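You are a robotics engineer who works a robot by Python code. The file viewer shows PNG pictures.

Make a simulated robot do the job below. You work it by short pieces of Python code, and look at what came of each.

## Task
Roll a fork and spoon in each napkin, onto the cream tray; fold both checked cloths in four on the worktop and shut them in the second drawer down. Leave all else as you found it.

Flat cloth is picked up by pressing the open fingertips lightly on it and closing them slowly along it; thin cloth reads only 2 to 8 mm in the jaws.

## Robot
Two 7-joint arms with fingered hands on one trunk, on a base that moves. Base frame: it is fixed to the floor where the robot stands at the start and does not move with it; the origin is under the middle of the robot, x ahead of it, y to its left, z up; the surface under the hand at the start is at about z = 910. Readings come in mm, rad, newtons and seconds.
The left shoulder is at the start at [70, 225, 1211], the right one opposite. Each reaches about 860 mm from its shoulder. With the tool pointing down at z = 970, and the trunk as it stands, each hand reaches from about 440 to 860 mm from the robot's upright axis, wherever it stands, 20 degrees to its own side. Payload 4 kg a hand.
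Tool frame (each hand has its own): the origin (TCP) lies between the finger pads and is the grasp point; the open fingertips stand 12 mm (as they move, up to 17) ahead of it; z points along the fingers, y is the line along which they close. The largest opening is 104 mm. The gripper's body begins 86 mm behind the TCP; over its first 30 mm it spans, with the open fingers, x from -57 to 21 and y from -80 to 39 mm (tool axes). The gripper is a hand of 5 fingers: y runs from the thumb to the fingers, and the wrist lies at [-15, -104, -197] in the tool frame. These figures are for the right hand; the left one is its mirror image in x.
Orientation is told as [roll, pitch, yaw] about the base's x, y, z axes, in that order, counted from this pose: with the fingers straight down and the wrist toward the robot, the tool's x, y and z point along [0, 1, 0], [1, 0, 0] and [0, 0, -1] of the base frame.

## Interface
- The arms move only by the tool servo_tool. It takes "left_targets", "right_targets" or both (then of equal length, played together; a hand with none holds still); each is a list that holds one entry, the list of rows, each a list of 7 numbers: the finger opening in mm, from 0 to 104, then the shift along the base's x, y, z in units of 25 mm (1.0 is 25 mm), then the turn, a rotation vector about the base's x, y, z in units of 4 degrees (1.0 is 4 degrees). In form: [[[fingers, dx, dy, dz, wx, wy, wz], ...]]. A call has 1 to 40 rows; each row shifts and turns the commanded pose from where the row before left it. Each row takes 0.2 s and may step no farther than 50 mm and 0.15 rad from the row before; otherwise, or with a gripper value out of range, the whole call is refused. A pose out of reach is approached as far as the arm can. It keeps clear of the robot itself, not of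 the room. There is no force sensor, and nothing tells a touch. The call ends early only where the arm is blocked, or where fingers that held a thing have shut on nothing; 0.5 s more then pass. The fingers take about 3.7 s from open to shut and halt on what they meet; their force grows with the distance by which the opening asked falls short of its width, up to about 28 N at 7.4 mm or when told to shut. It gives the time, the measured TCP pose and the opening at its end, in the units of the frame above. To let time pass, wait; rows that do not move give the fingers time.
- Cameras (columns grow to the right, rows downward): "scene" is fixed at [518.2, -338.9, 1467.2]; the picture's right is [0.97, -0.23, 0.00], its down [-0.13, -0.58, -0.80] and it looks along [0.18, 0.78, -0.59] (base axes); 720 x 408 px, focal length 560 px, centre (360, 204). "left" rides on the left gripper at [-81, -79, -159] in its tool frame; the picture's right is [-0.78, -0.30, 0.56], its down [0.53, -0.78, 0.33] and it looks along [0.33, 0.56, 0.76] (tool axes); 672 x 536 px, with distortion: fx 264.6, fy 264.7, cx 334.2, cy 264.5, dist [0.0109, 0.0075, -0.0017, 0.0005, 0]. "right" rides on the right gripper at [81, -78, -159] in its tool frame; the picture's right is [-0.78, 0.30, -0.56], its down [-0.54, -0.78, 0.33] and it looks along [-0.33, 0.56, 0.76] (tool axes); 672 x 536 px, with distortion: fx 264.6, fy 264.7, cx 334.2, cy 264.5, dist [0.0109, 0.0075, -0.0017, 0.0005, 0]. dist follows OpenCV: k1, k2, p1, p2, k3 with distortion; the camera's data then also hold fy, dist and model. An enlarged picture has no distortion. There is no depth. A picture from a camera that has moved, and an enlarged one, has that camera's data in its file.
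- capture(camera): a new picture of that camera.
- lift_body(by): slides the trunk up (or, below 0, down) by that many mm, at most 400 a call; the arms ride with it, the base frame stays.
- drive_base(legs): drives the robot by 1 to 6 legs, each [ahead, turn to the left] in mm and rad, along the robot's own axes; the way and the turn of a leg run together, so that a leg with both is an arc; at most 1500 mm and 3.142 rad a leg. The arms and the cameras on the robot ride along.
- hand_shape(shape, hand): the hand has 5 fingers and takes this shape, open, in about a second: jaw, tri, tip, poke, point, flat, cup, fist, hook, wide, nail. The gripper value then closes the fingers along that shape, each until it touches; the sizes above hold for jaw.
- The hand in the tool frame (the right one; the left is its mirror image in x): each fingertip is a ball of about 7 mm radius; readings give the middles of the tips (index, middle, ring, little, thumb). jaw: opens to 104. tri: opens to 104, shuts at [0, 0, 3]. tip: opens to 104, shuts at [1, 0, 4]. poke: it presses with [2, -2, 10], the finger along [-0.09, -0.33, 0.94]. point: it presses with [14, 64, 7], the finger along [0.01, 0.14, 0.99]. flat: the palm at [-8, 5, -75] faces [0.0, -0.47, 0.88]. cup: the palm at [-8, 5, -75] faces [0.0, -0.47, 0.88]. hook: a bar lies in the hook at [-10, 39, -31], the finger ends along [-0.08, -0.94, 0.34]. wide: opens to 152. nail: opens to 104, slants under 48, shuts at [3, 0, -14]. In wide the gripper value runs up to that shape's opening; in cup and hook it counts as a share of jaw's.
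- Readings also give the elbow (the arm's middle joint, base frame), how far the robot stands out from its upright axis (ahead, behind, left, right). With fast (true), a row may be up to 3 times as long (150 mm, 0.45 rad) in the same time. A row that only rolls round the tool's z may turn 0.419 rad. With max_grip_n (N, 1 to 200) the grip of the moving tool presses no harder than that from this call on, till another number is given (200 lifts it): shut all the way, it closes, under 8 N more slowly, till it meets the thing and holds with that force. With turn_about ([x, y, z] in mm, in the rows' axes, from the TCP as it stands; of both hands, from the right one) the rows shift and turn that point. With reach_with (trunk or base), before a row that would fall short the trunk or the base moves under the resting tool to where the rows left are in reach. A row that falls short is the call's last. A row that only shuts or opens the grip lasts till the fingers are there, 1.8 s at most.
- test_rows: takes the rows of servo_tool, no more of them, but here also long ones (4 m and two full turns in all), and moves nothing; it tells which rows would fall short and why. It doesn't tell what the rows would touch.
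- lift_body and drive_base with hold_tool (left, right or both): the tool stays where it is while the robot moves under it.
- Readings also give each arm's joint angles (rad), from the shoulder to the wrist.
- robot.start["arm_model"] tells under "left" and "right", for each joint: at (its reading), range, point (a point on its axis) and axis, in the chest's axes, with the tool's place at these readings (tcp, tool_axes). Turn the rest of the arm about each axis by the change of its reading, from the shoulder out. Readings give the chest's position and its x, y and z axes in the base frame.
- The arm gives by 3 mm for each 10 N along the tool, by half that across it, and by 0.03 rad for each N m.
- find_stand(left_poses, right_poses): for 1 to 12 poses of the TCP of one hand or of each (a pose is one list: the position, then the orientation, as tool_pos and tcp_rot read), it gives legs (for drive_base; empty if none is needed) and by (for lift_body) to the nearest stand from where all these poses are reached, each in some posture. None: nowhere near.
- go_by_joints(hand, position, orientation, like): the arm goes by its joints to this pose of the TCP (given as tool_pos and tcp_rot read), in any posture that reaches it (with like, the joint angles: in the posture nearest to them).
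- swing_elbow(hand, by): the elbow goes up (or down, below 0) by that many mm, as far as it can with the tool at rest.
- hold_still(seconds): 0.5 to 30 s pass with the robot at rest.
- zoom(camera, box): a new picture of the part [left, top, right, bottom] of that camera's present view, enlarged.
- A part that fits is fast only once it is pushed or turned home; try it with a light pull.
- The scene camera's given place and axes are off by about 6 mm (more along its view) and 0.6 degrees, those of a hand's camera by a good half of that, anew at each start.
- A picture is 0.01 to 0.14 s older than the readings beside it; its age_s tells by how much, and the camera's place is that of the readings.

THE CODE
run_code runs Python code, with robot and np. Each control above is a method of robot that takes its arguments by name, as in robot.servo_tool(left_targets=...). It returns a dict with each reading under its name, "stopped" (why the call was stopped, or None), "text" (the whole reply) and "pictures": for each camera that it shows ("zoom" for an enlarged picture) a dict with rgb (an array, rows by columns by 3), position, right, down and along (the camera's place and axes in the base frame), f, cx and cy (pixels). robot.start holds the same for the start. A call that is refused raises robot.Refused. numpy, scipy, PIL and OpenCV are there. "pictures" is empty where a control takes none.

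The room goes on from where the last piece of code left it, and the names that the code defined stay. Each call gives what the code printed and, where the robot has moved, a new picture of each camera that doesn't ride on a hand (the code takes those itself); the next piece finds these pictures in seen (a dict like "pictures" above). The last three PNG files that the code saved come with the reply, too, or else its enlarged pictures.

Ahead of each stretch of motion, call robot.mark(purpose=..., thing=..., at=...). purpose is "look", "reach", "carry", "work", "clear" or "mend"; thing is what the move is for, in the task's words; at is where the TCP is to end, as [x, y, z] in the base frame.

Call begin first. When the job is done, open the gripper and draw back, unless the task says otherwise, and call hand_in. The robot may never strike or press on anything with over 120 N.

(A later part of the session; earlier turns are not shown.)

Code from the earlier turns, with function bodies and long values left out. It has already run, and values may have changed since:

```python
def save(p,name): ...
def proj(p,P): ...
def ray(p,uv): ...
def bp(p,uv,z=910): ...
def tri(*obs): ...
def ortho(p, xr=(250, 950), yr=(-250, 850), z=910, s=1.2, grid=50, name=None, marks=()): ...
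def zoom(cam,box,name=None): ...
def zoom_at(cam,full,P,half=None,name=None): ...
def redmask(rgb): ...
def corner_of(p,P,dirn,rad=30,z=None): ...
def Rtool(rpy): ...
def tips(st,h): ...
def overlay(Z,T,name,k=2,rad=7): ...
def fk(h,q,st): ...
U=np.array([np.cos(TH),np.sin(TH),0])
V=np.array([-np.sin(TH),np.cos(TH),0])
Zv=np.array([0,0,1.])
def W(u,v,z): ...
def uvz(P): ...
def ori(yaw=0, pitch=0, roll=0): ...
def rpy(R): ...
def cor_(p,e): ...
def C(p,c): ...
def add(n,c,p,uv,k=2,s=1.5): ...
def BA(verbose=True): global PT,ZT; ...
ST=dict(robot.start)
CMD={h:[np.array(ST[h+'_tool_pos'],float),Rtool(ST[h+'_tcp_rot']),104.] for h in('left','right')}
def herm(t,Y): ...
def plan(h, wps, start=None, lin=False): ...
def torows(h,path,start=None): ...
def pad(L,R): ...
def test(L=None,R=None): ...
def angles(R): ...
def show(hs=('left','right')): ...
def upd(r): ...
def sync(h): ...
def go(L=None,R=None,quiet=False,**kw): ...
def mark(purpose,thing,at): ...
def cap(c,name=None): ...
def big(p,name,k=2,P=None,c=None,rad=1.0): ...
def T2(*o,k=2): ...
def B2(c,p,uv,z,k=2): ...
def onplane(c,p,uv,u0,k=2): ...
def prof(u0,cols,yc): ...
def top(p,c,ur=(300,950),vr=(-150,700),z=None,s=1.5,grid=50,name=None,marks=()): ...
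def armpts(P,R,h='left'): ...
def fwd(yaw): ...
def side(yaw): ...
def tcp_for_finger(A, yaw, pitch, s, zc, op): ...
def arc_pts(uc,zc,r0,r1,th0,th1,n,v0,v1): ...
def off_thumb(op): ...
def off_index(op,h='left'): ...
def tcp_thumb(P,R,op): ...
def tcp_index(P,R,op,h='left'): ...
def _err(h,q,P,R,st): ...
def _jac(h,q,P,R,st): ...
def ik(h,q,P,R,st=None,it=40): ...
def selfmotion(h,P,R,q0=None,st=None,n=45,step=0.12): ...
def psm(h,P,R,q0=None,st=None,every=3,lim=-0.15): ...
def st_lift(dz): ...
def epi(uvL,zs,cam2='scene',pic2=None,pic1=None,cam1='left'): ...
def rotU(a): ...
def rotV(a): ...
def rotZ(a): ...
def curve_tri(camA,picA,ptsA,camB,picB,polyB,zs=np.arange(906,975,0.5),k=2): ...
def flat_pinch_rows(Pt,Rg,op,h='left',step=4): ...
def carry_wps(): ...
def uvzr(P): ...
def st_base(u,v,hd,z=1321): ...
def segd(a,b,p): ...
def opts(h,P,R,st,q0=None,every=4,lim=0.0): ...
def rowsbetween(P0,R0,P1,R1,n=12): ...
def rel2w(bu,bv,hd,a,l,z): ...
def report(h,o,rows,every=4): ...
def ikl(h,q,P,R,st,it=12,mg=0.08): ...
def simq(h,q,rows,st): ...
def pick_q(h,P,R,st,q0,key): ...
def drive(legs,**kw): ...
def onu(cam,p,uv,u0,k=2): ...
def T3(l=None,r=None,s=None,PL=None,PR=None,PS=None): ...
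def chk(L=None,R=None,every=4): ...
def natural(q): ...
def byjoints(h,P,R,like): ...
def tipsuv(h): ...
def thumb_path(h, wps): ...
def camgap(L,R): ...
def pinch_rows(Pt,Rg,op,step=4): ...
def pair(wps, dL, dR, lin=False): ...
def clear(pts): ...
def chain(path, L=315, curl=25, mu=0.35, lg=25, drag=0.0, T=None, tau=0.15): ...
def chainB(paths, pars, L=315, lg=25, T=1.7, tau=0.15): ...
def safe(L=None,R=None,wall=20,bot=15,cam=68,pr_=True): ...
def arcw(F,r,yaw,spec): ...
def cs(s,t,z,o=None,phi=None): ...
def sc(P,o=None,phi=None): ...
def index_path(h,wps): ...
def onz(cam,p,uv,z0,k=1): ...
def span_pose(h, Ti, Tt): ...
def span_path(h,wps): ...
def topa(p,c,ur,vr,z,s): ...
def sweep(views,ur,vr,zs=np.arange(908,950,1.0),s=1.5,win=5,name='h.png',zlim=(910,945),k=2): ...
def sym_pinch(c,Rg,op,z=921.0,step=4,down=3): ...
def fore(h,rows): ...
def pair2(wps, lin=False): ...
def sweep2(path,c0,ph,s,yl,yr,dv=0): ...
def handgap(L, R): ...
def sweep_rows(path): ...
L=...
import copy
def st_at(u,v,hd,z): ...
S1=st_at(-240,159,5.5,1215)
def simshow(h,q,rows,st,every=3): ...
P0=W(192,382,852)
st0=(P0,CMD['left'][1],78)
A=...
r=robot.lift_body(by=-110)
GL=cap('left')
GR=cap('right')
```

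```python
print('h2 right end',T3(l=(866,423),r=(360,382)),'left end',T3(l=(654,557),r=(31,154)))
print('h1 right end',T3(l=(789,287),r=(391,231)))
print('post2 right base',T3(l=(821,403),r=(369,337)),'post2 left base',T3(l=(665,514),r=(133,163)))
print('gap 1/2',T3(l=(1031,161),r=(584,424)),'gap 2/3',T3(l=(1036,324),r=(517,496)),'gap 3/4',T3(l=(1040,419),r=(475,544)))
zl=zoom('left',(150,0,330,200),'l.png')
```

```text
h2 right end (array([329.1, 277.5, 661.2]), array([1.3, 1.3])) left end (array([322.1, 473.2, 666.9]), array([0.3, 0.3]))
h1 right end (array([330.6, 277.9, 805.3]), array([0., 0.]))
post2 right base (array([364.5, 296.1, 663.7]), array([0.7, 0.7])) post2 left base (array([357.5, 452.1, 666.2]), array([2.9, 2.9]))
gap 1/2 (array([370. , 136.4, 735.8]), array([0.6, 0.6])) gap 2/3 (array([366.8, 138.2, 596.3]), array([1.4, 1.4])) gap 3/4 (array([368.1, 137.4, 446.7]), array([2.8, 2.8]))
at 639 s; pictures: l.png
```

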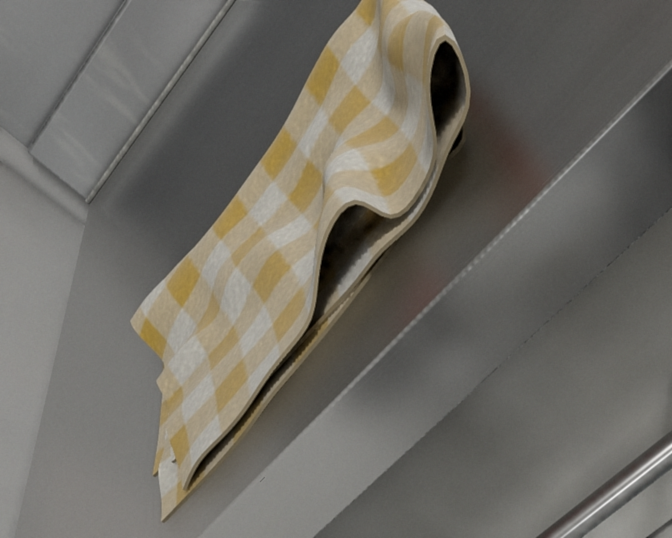

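```python
RH=ori(0,-35); zt=RH[:,2]
BAR=W(328,402,664)
L=plan('left',[(W(235,394,775),ori(1,-18),55,5),(BAR-zt*42,RH,32,6)])
safe(L,None); chk(L,None,3)
mark('reach','second drawer',BAR+zt*7)
go(L,None)
GL=cap('left');GR=cap('right')
big(GL,'l.png',2);big(GR,'r.png',2)
```

```text
[('left', array([529., 114., 999.]), np.float64(0.0), np.float64(0.32), array([-193.,  425.,  888.]))] cam 148
left
  tcp [205. 387. 813.] elb [-217.  476.  897.] wr [ 69. 399. 990.] q [-0.1  0.3 -0.3  2.1  0.  -1.2  0.3] m 0.44 j4 e 0.000 gaps [533. 114. 999.]
  tcp [248. 396. 760.] elb [-227.  465.  894.] wr [ 79. 409. 905.] q [-0.1  0.3 -0.2  1.8 -0.1 -0.7  0.3] m 0.65 j2 e 0.000 gaps [537. 125. 999.]
  tcp [291. 401. 712.] elb [-205.  436.  889.] wr [ 98. 415. 824.] q [-0.   0.2 -0.2  1.5 -0.2 -0.2  0.4] m 0.56 j2 e 0.000 gaps [542. 154. 999.]
  tcp [304. 402. 698.] elb [-193.  425.  888.] wr [105. 417. 800.] q [ 0.   0.1 -0.2  1.4 -0.2 -0.1  0.4] m 0.51 j2 e 0.000 gaps [545. 165. 999.]
left uvz [304.  401.9 697.4] ypr [  0.1 -35.    0.2] gap 30.6 | err [ 0.1 -0.1 -1. ] [0.1 0.  0.2] | elbow uvz [-192.6  422.5  887. ] q [0.0, 0.1, -0.15, 1.36, -0.22, -0.1, 0.34]
clock 641.9 base [-273.4, 128.1, 0.22] chest z 1215.4
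at 642 s; pictures: scene, l.png, r.png
```

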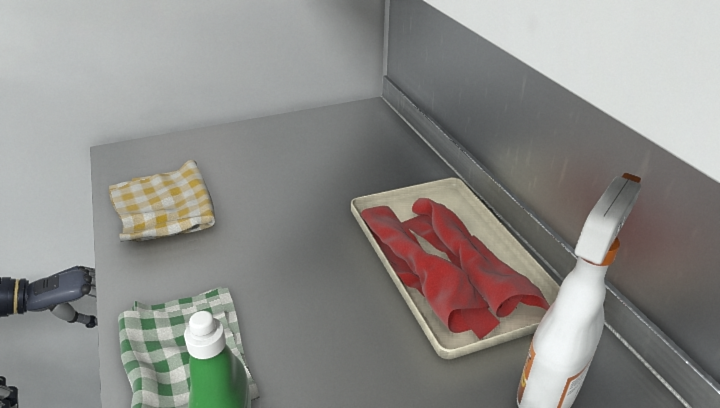

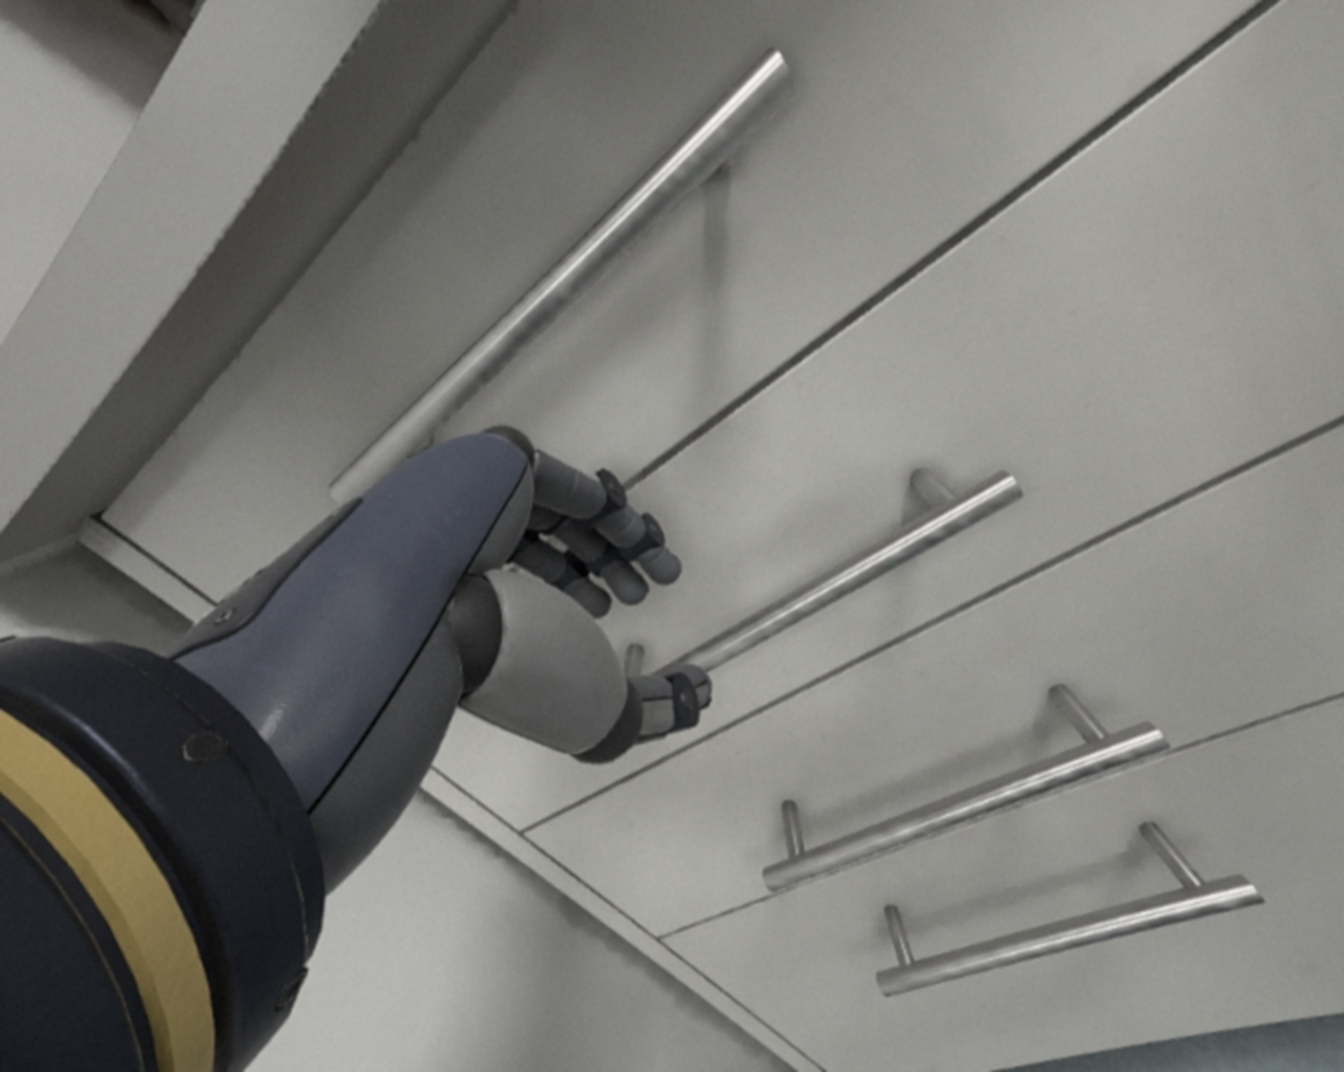

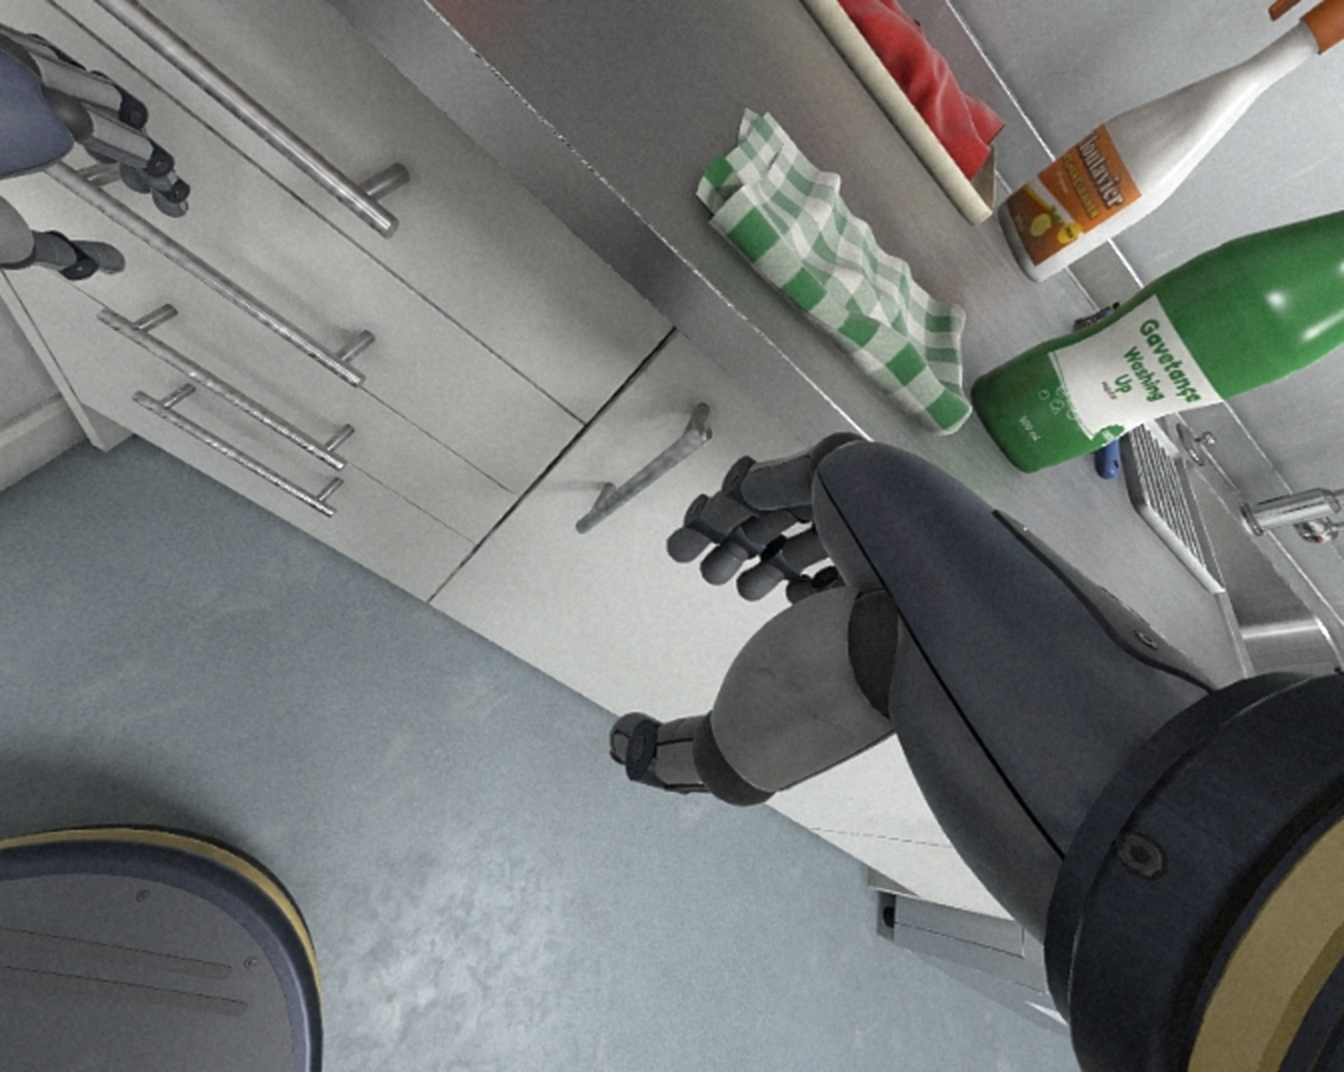

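```python
print('right end',T3(l=(1013,484),r=(359,381)),'post base',T3(l=(921,480),r=(369,337)),'post/bar',T3(l=(958,512),r=(336,364)))
print('left post base',T3(l=(635,648),r=(133,163)))
for z0 in (662,664,666):
    print(z0,[onz('left',GL,x,z0,2).round(1).tolist() for x in ((1013,484),(860,573),(740,640),(700,661))])
print([onu('left',GL,x,367).tolist() for x in ((921,480),(635,648),(700,432),(1200,62),(1200,491),(560,816))])
```

```text
right end (array([330.3, 278.5, 660.4]), array([0.7, 0.7])) post base (array([368.7, 298.5, 658.2]), array([0.1, 0.1])) post/bar (array([331.3, 297.1, 660. ]), array([0.1, 0.1]))
left post base (array([362.5, 455.9, 663.1]), array([0.2, 0.2]))
662 [[327.0, 278.7, 662.0], [324.8, 337.3, 662.0], [324.6, 392.4, 662.0], [325.4, 413.2, 662.0]]
664 [[324.0, 279.3, 664.0], [321.8, 337.0, 664.0], [321.6, 391.2, 664.0], [322.4, 411.6, 664.0]]
666 [[321.0, 280.0, 666.0], [318.9, 336.6, 666.0], [318.7, 389.9, 666.0], [319.5, 410.0, 666.0]]
[[367.00000000000006, 298.74938261167364, 659.1958770768663], [367.0, 458.5509044425659, 660.5054626813481], [367.00000000000006, 360.6766855853808, 733.0634497778353], [367.00000000000006, 177.31560400985342, 732.0253512967656], [367.0, 214.70632331748223, 589.3219688615602], [367.00000000000006, 589.7877349069046, 582.3778575390099]]
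at 642 s; pictures: none, as the robot has not moved
```

```python
BAR=W(328,402,660.5)
L=plan('left',[(BAR-zt*20,RH,30,2),(BAR+zt*6,RH,29,3),(None,None,0,1),(None,None,0,2)])
go(L,None,max_grip_n=200)
GL=cap('left'); zl=zoom('left',(260,220,420,360),'l.png'); zr=zoom('right',(0,60,130,170),'r.png'); print(tipsuv('left'))
```

```text
left uvz [332.6 402.7 653. ] ypr [ -0.7 -34.9   1. ] gap 0.0 | err [ 1.2  0.7 -2.6] [ 0.8  0.2 -0.1] | elbow uvz [-145.1  407.4  891.9] q [0.14, 0.04, -0.1, 1.04, -0.26, 0.08, 0.29]
clock 645.0 base [-273.3, 128.1, 0.22] chest z 1215.4
[[339.3 396.6 652.1]
 [336.6 411.7 653. ]
 [337.6 431.1 657.7]
 [331.7 445.3 669.1]
 [327.8 401.6 647.2]]
at 645 s; pictures: scene, l.png, r.png
```

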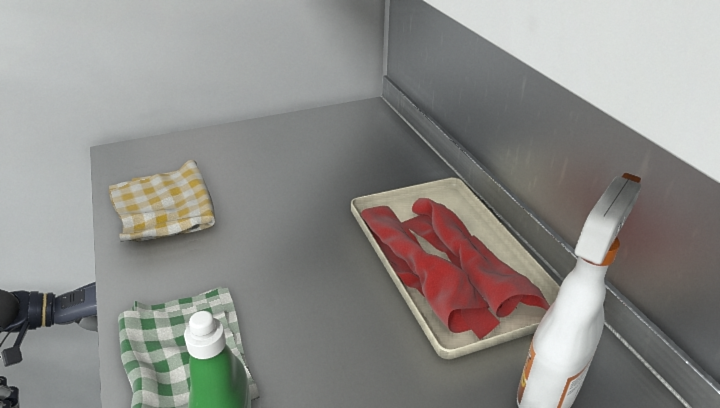

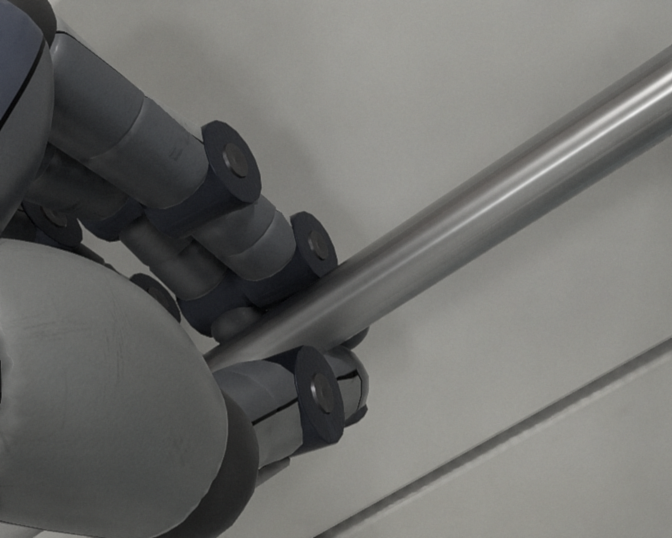

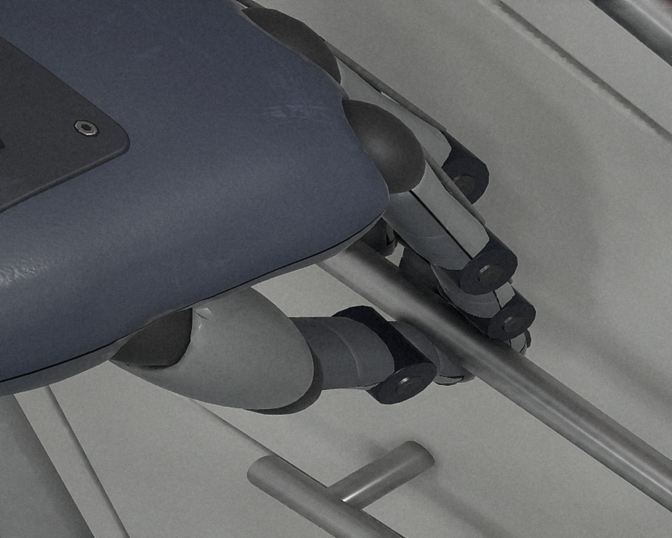

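```python
P=CMD['left'][0]-Zv*1.5
L=plan('left',[(P-U*35,None,0,5)])
mark('work','second drawer',P-U*280)
go(L,None)
GL=cap('left');GR=cap('right');big(GL,'l.png',2)
```

```text
left uvz [297.8 401.9 652.9] ypr [ -0.8 -35.    1.1] gap 0.0 | err [ 1.4 -0.1 -1.2] [ 0.9  0.1 -0.2] | elbow uvz [-182.3  408.1  887. ] q [0.03, 0.06, -0.1, 1.17, -0.25, 0.06, 0.29]
clock 646.5 base [-273.4, 128.1, 0.22] chest z 1215.5
at 646 s; pictures: scene, l.png
```

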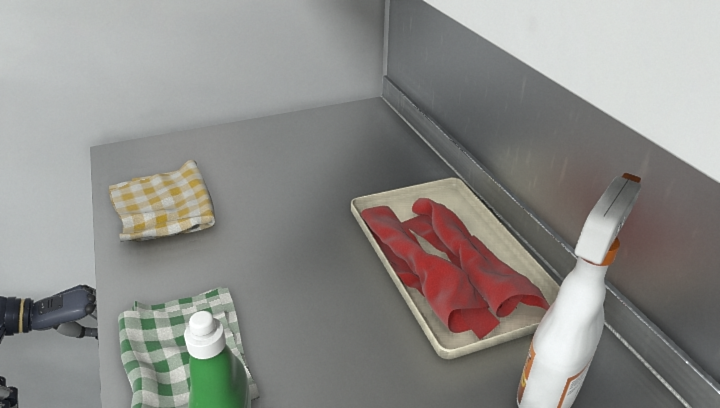

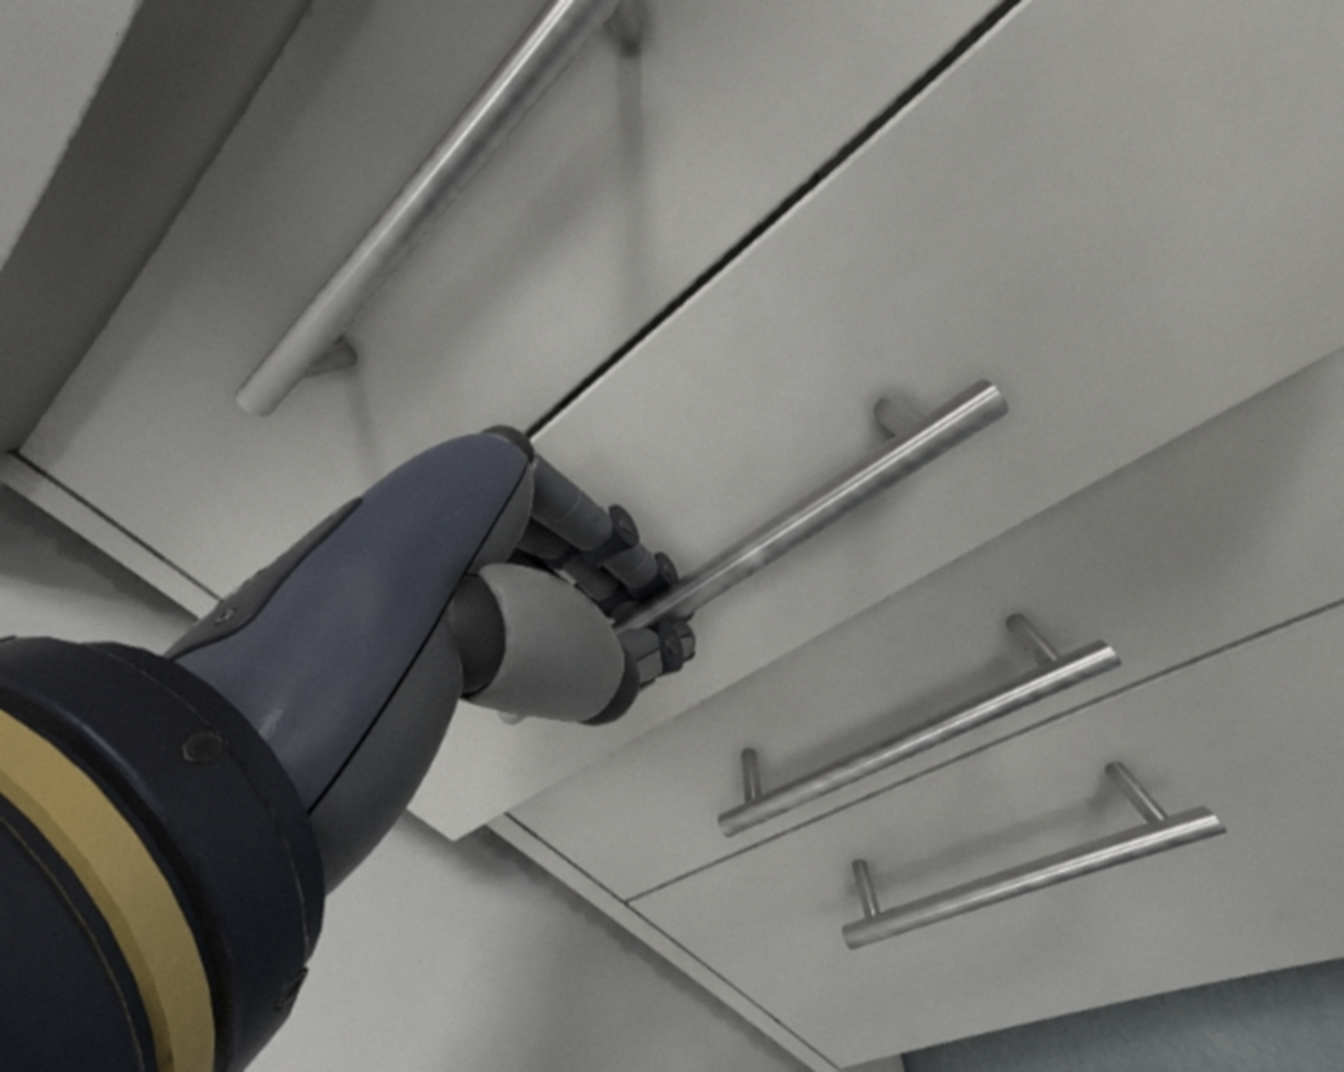

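```python
L=plan('left',[(P-U*280,None,0,14)])
safe(L,None); chk(L,None,5)
go(L,None)
GS=cap('scene');GL=cap('left');GR=cap('right');big(GL,'l.png',2);big(GR,'r.png',2)
```

```text
[('left', array([563., 179., 999.]), np.float64(0.0), np.float64(0.47), array([-395.,  394.,  942.]))] cam 352
left
  tcp [225. 402. 654.] elb [-254.  410.  889.] wr [ 26. 417. 756.] q [-0.2  0.1 -0.1  1.4 -0.2  0.1  0.3] m 0.48 j2 e 0.000 gaps [602. 180. 999.]
  tcp [100. 402. 654.] elb [-361.  400.  922.] wr [-99. 417. 756.] q [-0.5  0.1 -0.   1.6 -0.2  0.2  0.3] m 0.48 j2 e 0.000 gaps [686. 189. 999.]
  tcp [ 51. 402. 654.] elb [-395.  394.  942.] wr [-147.  417.  756.] q [-0.7  0.1 -0.   1.6 -0.2  0.3  0.3] m 0.47 j2 e 0.000 gaps [722. 189. 999.]
left uvz [ 53.  398.6 652. ] ypr [ -0.6 -34.9   0.6] gap 0.0 | err [ 1.5 -3.4 -2.1] [ 0.5  0.2 -0.2] | elbow uvz [-393.8  393.5  940. ] q [-0.64, 0.07, -0.01, 1.64, -0.23, 0.27, 0.25]
clock 649.6 base [-273.4, 128.1, 0.22] chest z 1215.4
at 650 s; pictures: scene, l.png, r.png
```

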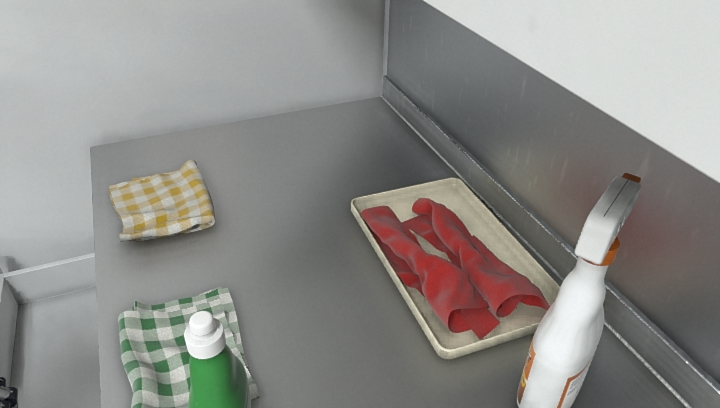

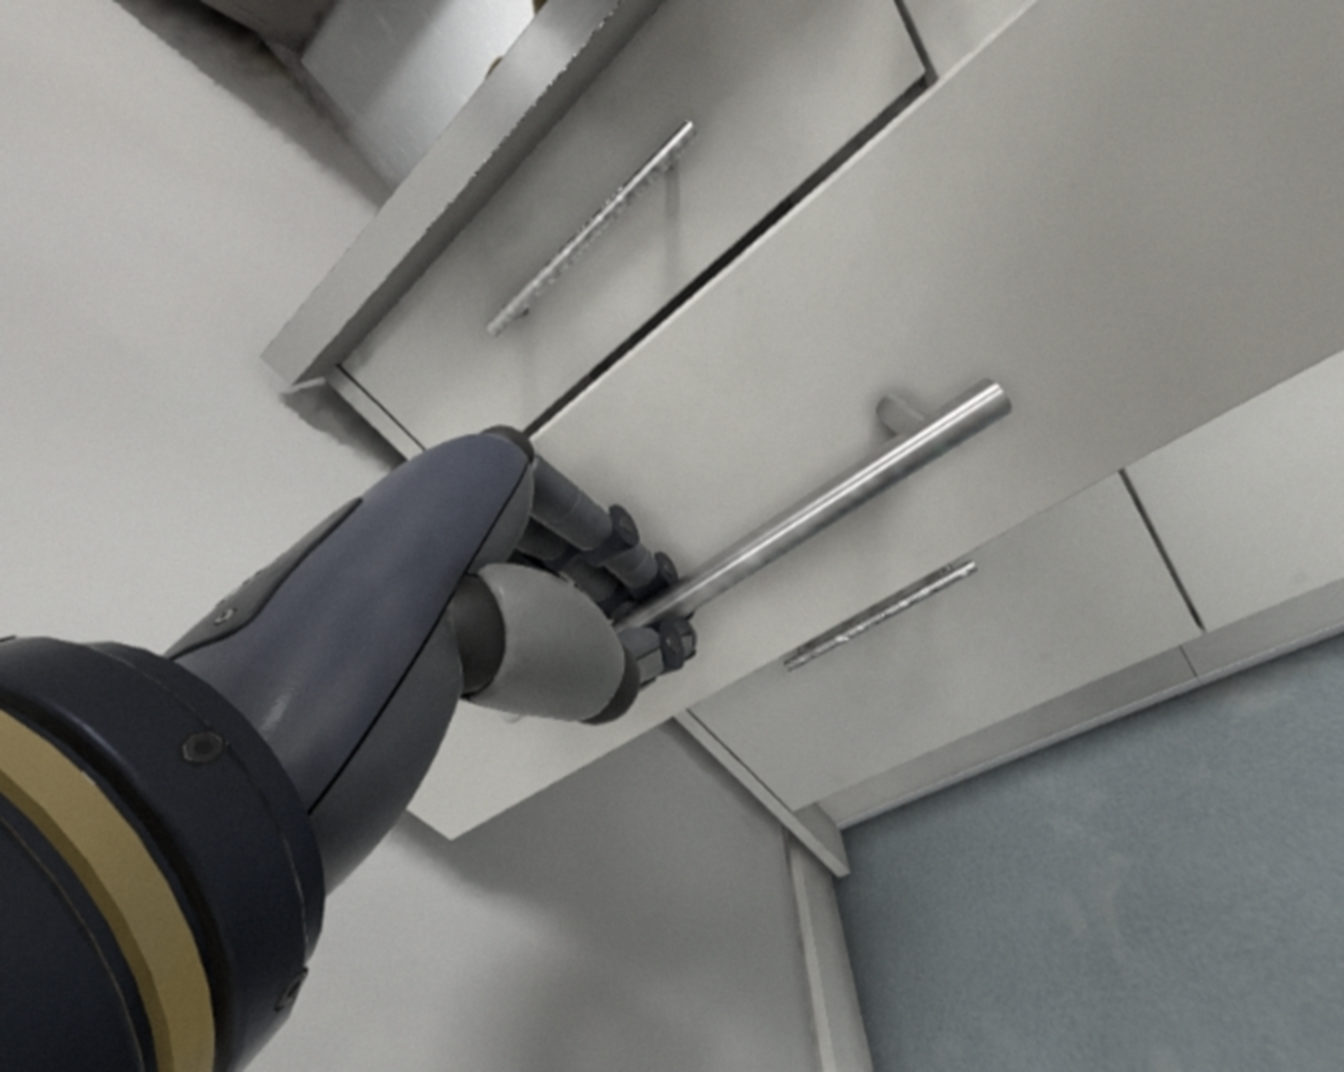

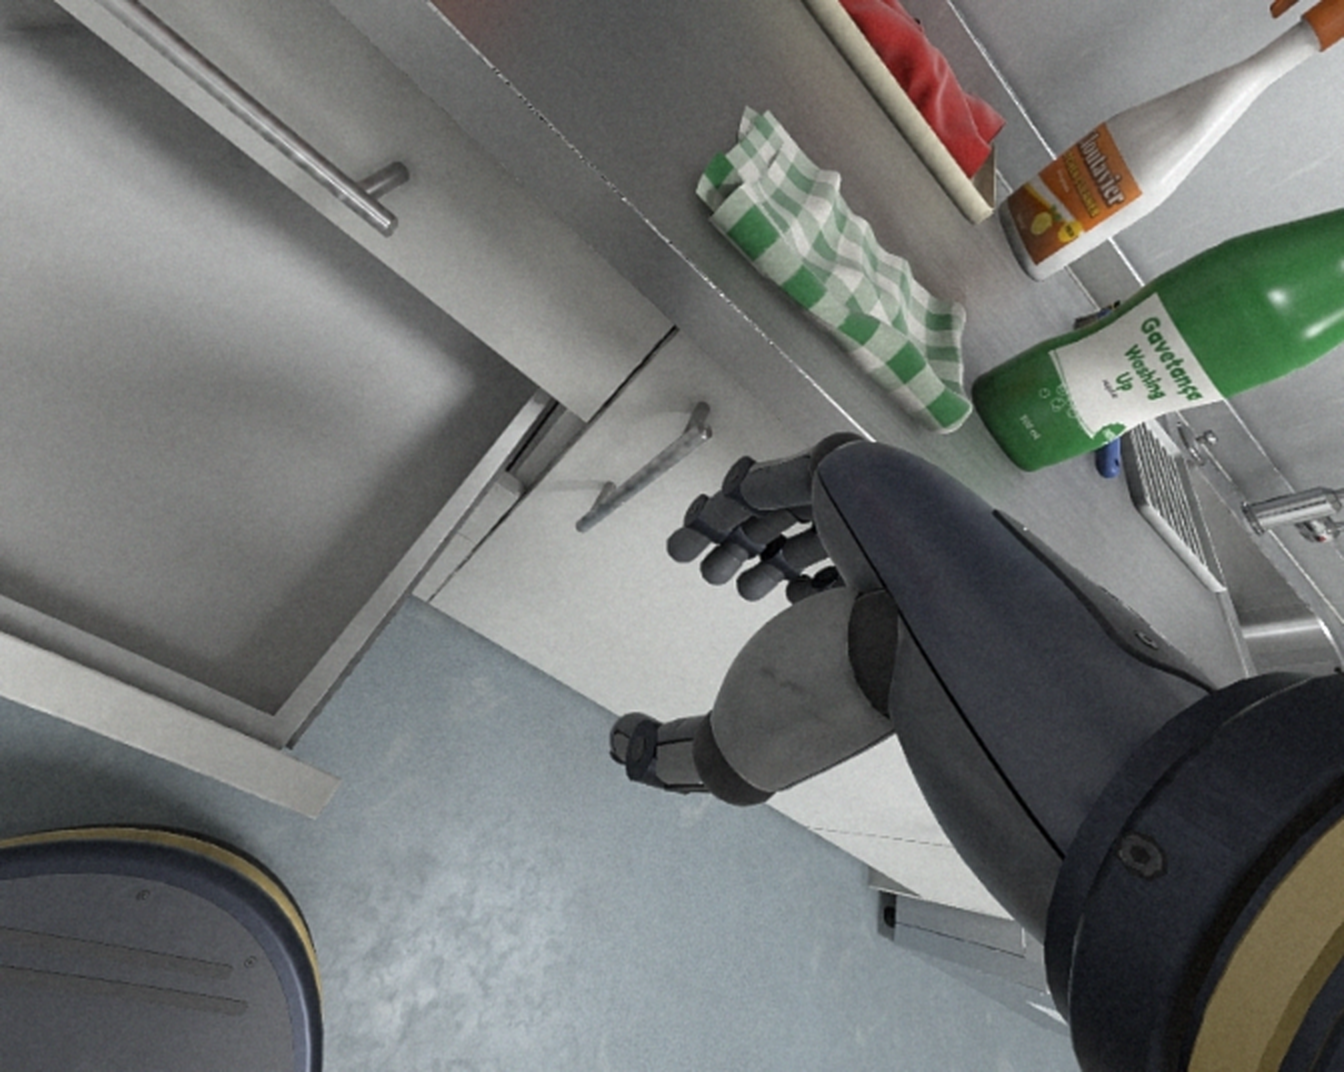

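```python
Pa=np.array(ST['left_tool_pos']); 
L1=plan('left',[(Pa+Zv*2-U*0.5,None,12,2),(None,None,30,3)])
L2=plan('left',[(Pa-zt*40,RH,32,3),(W(55,402,775),ori(0,-30),38,3),(W(165,404,890),ori(0,-14),48,5)],start=L1[-1])
L3=plan('left',[(W(270,403,972),ori(2,-5),56,4),(W(432,398,982),ori(4,0),64,6)],start=L2[-1])
chk(L1+L2+L3,None,2)
R3=plan('right',[(W(250,78,972),ori(2,-2),60,4),(W(428,76,982),ori(0,0),64,6)])
chk(None,R3,3)
```

```text
left
  tcp [ 52. 399. 654.] elb [-394.  393.  941.] wr [-146.  414.  756.] q [-0.6  0.1 -0.   1.6 -0.2  0.3  0.3] m 0.47 j2 e 0.000 gaps [719. 192. 999.]
  tcp [ 52. 399. 654.] elb [-394.  393.  941.] wr [-146.  414.  756.] q [-0.6  0.1 -0.   1.6 -0.2  0.3  0.3] m 0.47 j2 e 0.000 gaps [719. 192. 999.]
  tcp [ 47. 399. 659.] elb [-400.  393.  946.] wr [-152.  414.  760.] q [-0.7  0.1 -0.   1.7 -0.2  0.3  0.3] m 0.47 j2 e 0.000 gaps [722. 192. 999.]
  tcp [ 30. 399. 685.] elb [-423.  394.  963.] wr [-169.  414.  786.] q [-0.8  0.1 -0.   1.8 -0.2  0.2  0.3] m 0.39 j1 e 0.000 gaps [729. 192. 999.]
  tcp [ 43. 401. 743.] elb [-436.  416.  976.] wr [-150.  416.  854.] q [-0.8  0.2 -0.   2.  -0.2 -0.   0.3] m 0.34 j1 e 0.000 gaps [705. 174. 999.]
  tcp [ 74. 403. 804.] elb [-415.  457.  966.] wr [-109.  418.  932.] q [-0.7  0.3 -0.1  2.3 -0.1 -0.4  0.3] m 0.23 j4 e 0.000 gaps [670. 133. 999.]
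  tcp [132. 404. 862.] elb [-315.  499.  923.] wr [ -30.  419. 1016.] q [-0.4  0.4 -0.1  2.4  0.  -1.   0.3] m 0.12 j4 e 0.000 gaps [614.  91. 999.]
  tcp [165. 404. 890.] elb [-243.  507.  909.] wr [  16.  419. 1056.] q [-0.1  0.4 -0.2  2.4  0.1 -1.3  0.3] m 0.14 j4 e 0.000 gaps [585.  83. 999.]
  tcp [204. 404. 929.] elb [-159.  506.  911.] wr [  66.  417. 1105.] q [ 0.1  0.4 -0.2  2.3  0.2 -1.5  0.3] m 0.22 j4 e 0.000 gaps [558.  84. 999.]
  tcp [270. 403. 972.] elb [-58. 494. 942.] wr [ 148.  414. 1159.] q [ 0.5  0.3 -0.2  2.1  0.3 -1.7  0.3] m 0.29 j6 e 0.000 gaps [517.  96. 999.]
  tcp [336. 401. 977.] elb [ -7. 480. 971.] wr [ 222.  411. 1170.] q [ 0.7  0.2 -0.3  1.8  0.2 -1.7  0.3] m 0.34 j6 e 0.000 gaps [483. 110. 999.]
  tcp [402. 399. 981.] elb [  38.  463. 1010.] wr [ 294.  407. 1177.] q [ 0.8  0.2 -0.3  1.4  0.2 -1.6  0.2] m 0.45 j6 e 0.000 gaps [456. 127. 999.]
  tcp [432. 398. 982.] elb [  57.  453. 1032.] wr [ 327.  406. 1179.] q [ 0.9  0.1 -0.3  1.3  0.2 -1.5  0.2] m 0.51 j6 e 0.000 gaps [446. 137. 999.]
right
  tcp [229.  79. 958.] elb [  95. -251. 1152.] wr [ 119.   59. 1152.] q [ 1.3  0.8 -1.5  2.2  0.7 -1.5  1.5] m 0.28 j4 e 0.000 gaps [280. 547. 999.]
  tcp [314.  77. 977.] elb [ 109. -236. 1167.] wr [ 205.   60. 1172.] q [ 1.4  0.7 -1.5  1.9  0.8 -1.4  1.3] m 0.57 j4 e 0.000 gaps [228. 546. 999.]
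  tcp [418.  76. 982.] elb [ 133. -193. 1173.] wr [ 313.   61. 1179.] q [ 1.4  0.6 -1.5  1.5  0.9 -1.3  1.1] m 0.74 j6 e 0.000 gaps [151. 545. 999.]
  tcp [428.  76. 982.] elb [ 136. -186. 1174.] wr [ 324.   61. 1179.] q [ 1.4  0.5 -1.5  1.4  0.9 -1.3  1.1] m 0.75 j6 e 0.000 gaps [144. 545. 999.]
at 650 s; pictures: none, as the robot has not moved
```

```python
L2=plan('left',[(Pa-zt*40,RH,32,3),(W(60,402,772),ori(0,-30),38,3),(W(200,404,850),ori(0,-10),50,6)],start=L1[-1])
safe(L1+L2,None)
mark('clear','second drawer',L2[-1][0])
go(L1+L2,None)
GS=cap('scene');GL=cap('left');GR=cap('right');big(GL,'l.png',2);big(GR,'r.png',2); zs=zoom('scene',(0,230,120,408),'s.png')
```

```text
[('left', array([554.,  90., 999.]), np.float64(0.0), np.float64(0.23), array([-211.,  500.,  905.]))] cam 177
left uvz [200.  403.8 848.9] ypr [ 0.1 -9.7  0. ] gap 49.0 | err [-0.  -0.2 -1.1] [-0.   0.3  0.1] | elbow uvz [-210.2  498.3  904. ] q [-0.03, 0.35, -0.21, 2.17, 0.14, -1.25, 0.29]
clock 654.3 base [-273.4, 128.1, 0.22] chest z 1215.5
at 654 s; pictures: scene, l.png, r.png, s.png
```

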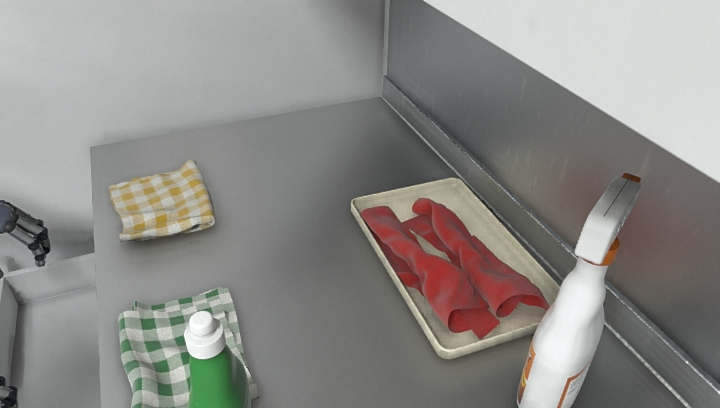

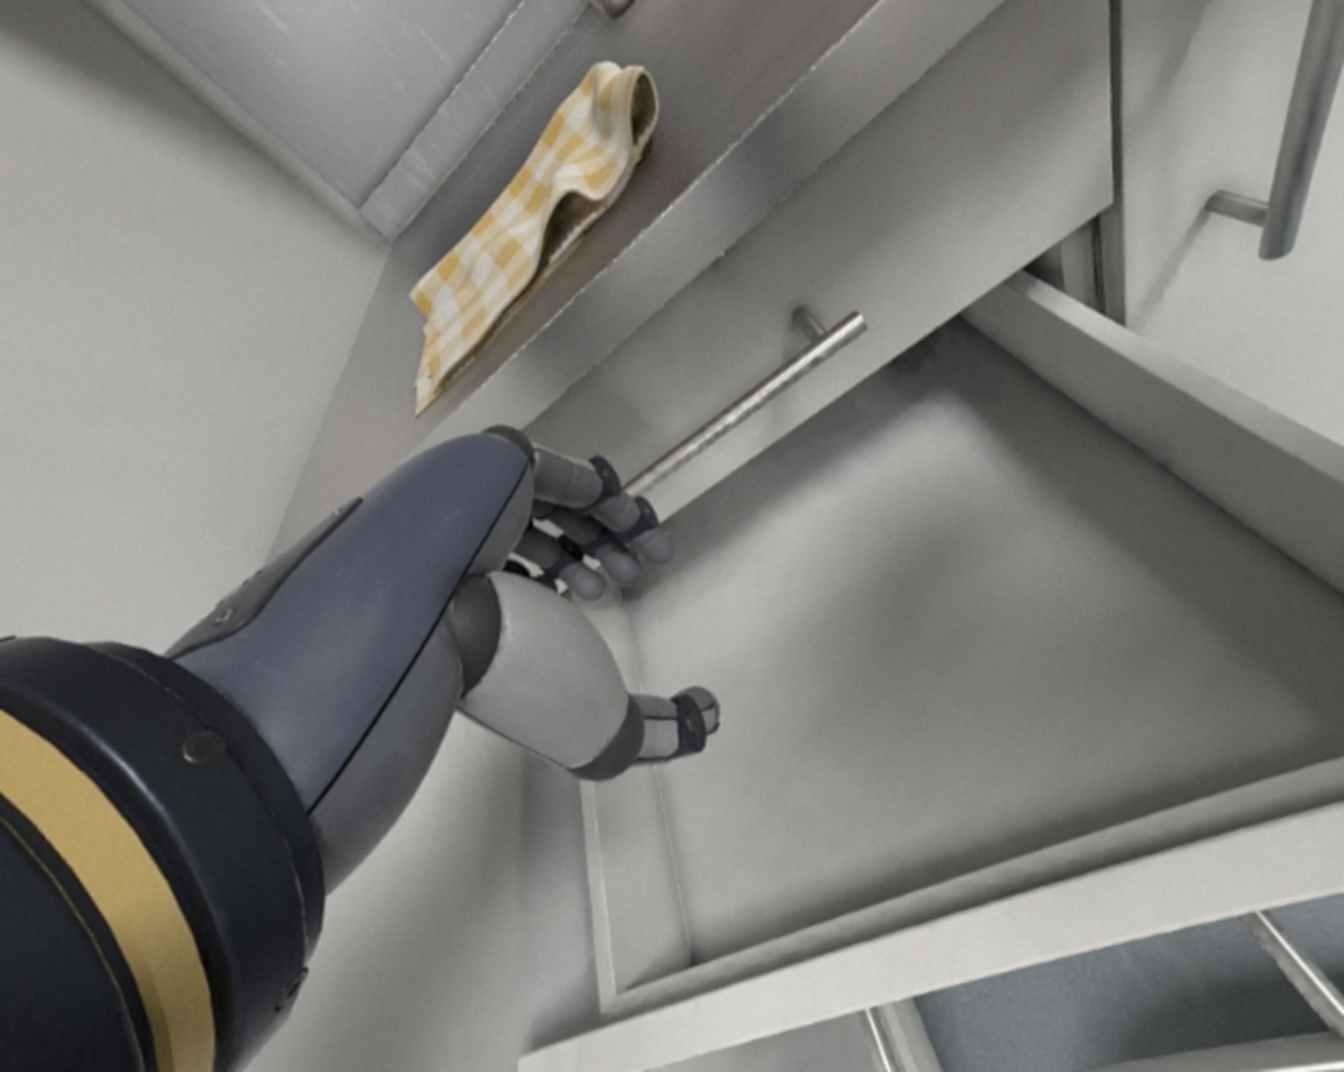

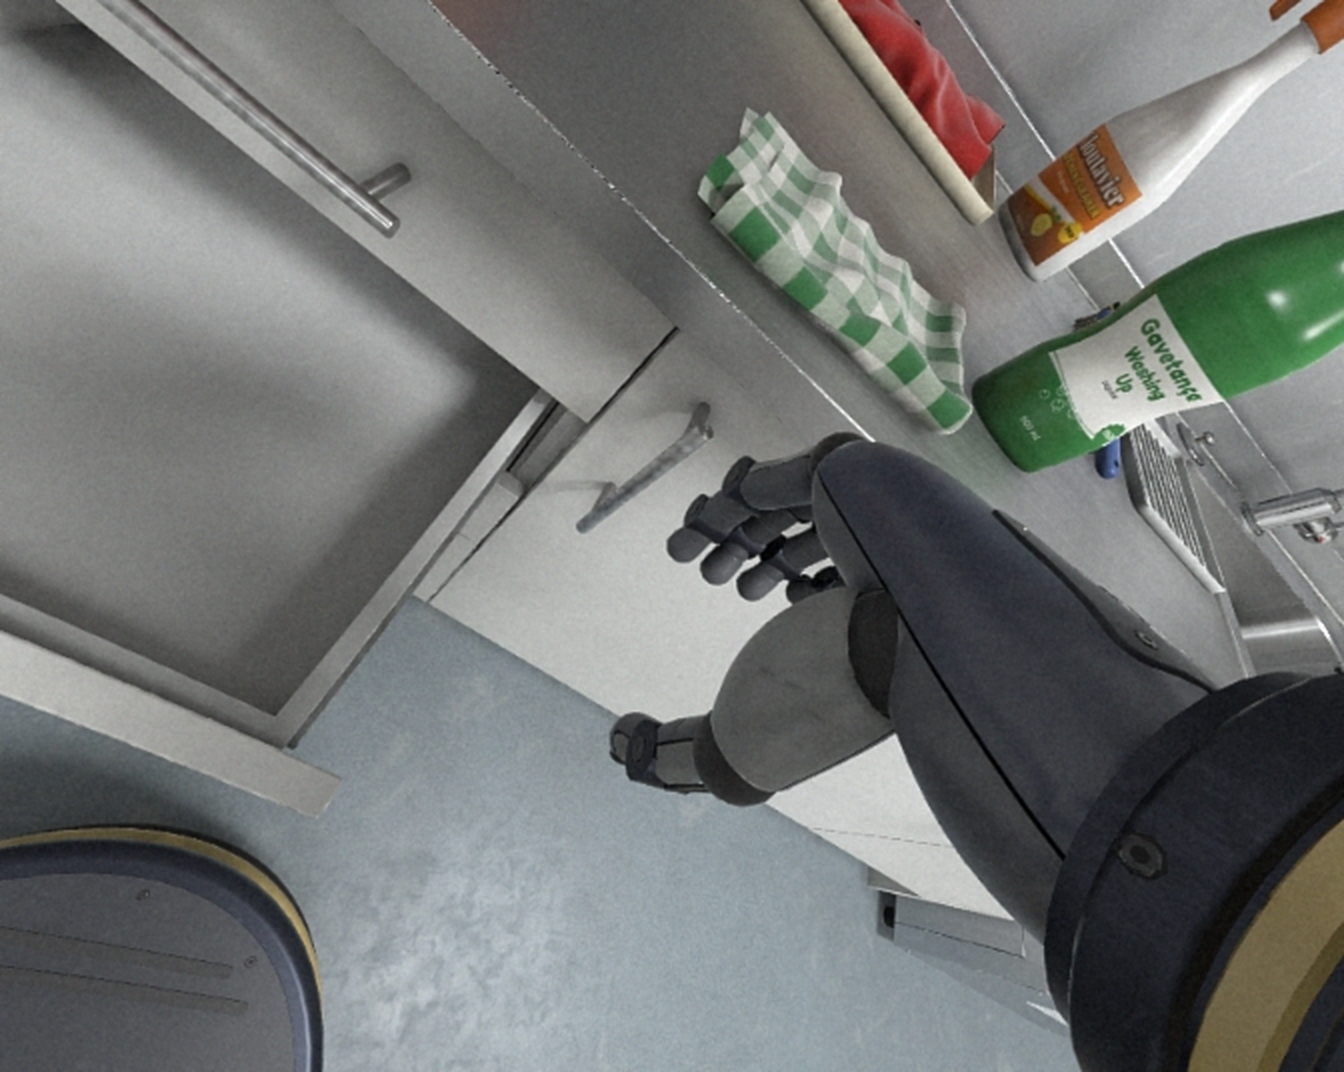

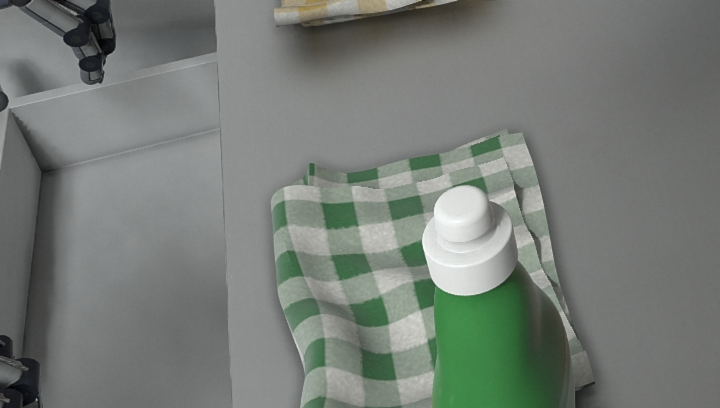

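```python
def plane_of(cam,p,a,b,k):
    q=C(p,cam); n=np.cross(ray(q,np.array(a)/k),ray(q,np.array(b)/k)); return n/np.linalg.norm(n),q['position']
def line_at_u(planes,u):
    A=np.array([p[0] for p in planes]+[U]); b=np.array([p[0]@p[1] for p in planes]+[u]); return np.round(uvzr(np.linalg.lstsq(A,b,rcond=None)[0]),1)
lf=[plane_of('left',GL,(625,597),(691,963),2),plane_of('scene',zs,(42,171),(219,129),1)]
lt=[plane_of('left',GL,(594,785),(615,995),2),plane_of('scene',zs,(10,109),(217,61),1)]
rt=[plane_of('left',GL,(1005,281),(1344,488),2),plane_of('right',GR,(273,715),(537,390),2)]
for nm,pl in (('left floor',lf),('left top',lt),('right top',rt)): print(nm,line_at_u(pl,130),line_at_u(pl,300))
print('corner',T2(('left',GL,(615/2,995/2)),('scene',zs,(10,109)),k=1))
rf=plane_of('left',GL,(958,315),(1344,610),2)
for u in (150,300):
    vr=line_at_u(rt,u)[1]; print('right floor',line_at_u([rf,(V,W(0,vr,0))],u))
print([onz('right',GR,x,z,2).round(1).tolist() for x,z in (((273,715),700),((342,779),733),((318,815),733))])
```

```text
left floor [130.  575.1 621.8] [300.  575.6 622.1]
left top [130.  579.  694.5] [300.  574.8 700.5]
right top [130.  175.6 698.8] [300.  178.1 702. ]
corner (array([113.3, 572.5, 700.4]), array([1.1, 1.1]))
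right floor [150.  175.9 609.4]
right floor [300.  178.1 615. ]
[[121.1, 175.4, 700.0], [108.9, 132.6, 733.0], [93.4, 132.1, 733.0]]
at 654 s; pictures: none, as the robot has not moved
```

```python
L=plan('left',[(W(262,403,965),ori(2,-5),60,5),(W(438,398,975),ori(4,-0.5),66,7)])
R=plan('right',[(W(250,78,972),ori(2,-2),62,5),(W(428,76,975),ori(0,-0.5),68,7)])
safe(L,R)
for p,r_,o in L: 
    x=uvzr(p); 
    if x[0]+55>325: assert x[2]>945,x
mark('reach','checked cloths',W(438,398,923))
go(L,R)
GS=cap('scene');GL=cap('left');GR=cap('right')
top(GL,'left',(320,560),(270,540),z=916,s=4,grid=25,name='a.png',marks=[uvz(t)[:2] for t in tips(ST,'left')])
top(GR,'right',(320,560),(-60,210),z=916,s=4,grid=25,name='b.png',marks=[uvz(t)[:2] for t in tips(ST,'right')])
zoom('scene',(90,130,270,408),'s.png')
```

```text
[('left', array([443.,  90., 999.]), np.float64(0.0), np.float64(0.3), array([  57.,  450., 1031.])), ('right', array([143., 545., 999.]), np.float64(0.0), np.float64(0.23), array([ 134., -187., 1171.]))] cam 155
left uvz [438.5 397.8 973.8] ypr [ 3.8 -0.4  0.1] gap 64.9 | err [ 0.5 -0.2 -1.2] [ 0.1  0.1 -0.2] | elbow uvz [  57.2  476.6 1043. ] q [0.96, 0.21, -0.45, 1.24, 0.34, -1.43, 0.32]
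right uvz [427.9  76.2 973.7] ypr [ 0.1 -0.3  0. ] gap 67.2 | err [-0.1  0.2 -1.3] [-0.   0.2  0.1] | elbow uvz [ 134.7 -186.4 1171. ] q [1.41, 0.55, -1.46, 1.45, 0.87, -1.24, 1.08]
clock 657.1 base [-273.4, 128.1, 0.22] chest z 1215.7
at 657 s; pictures: scene, a.png, b.png, s.png
```

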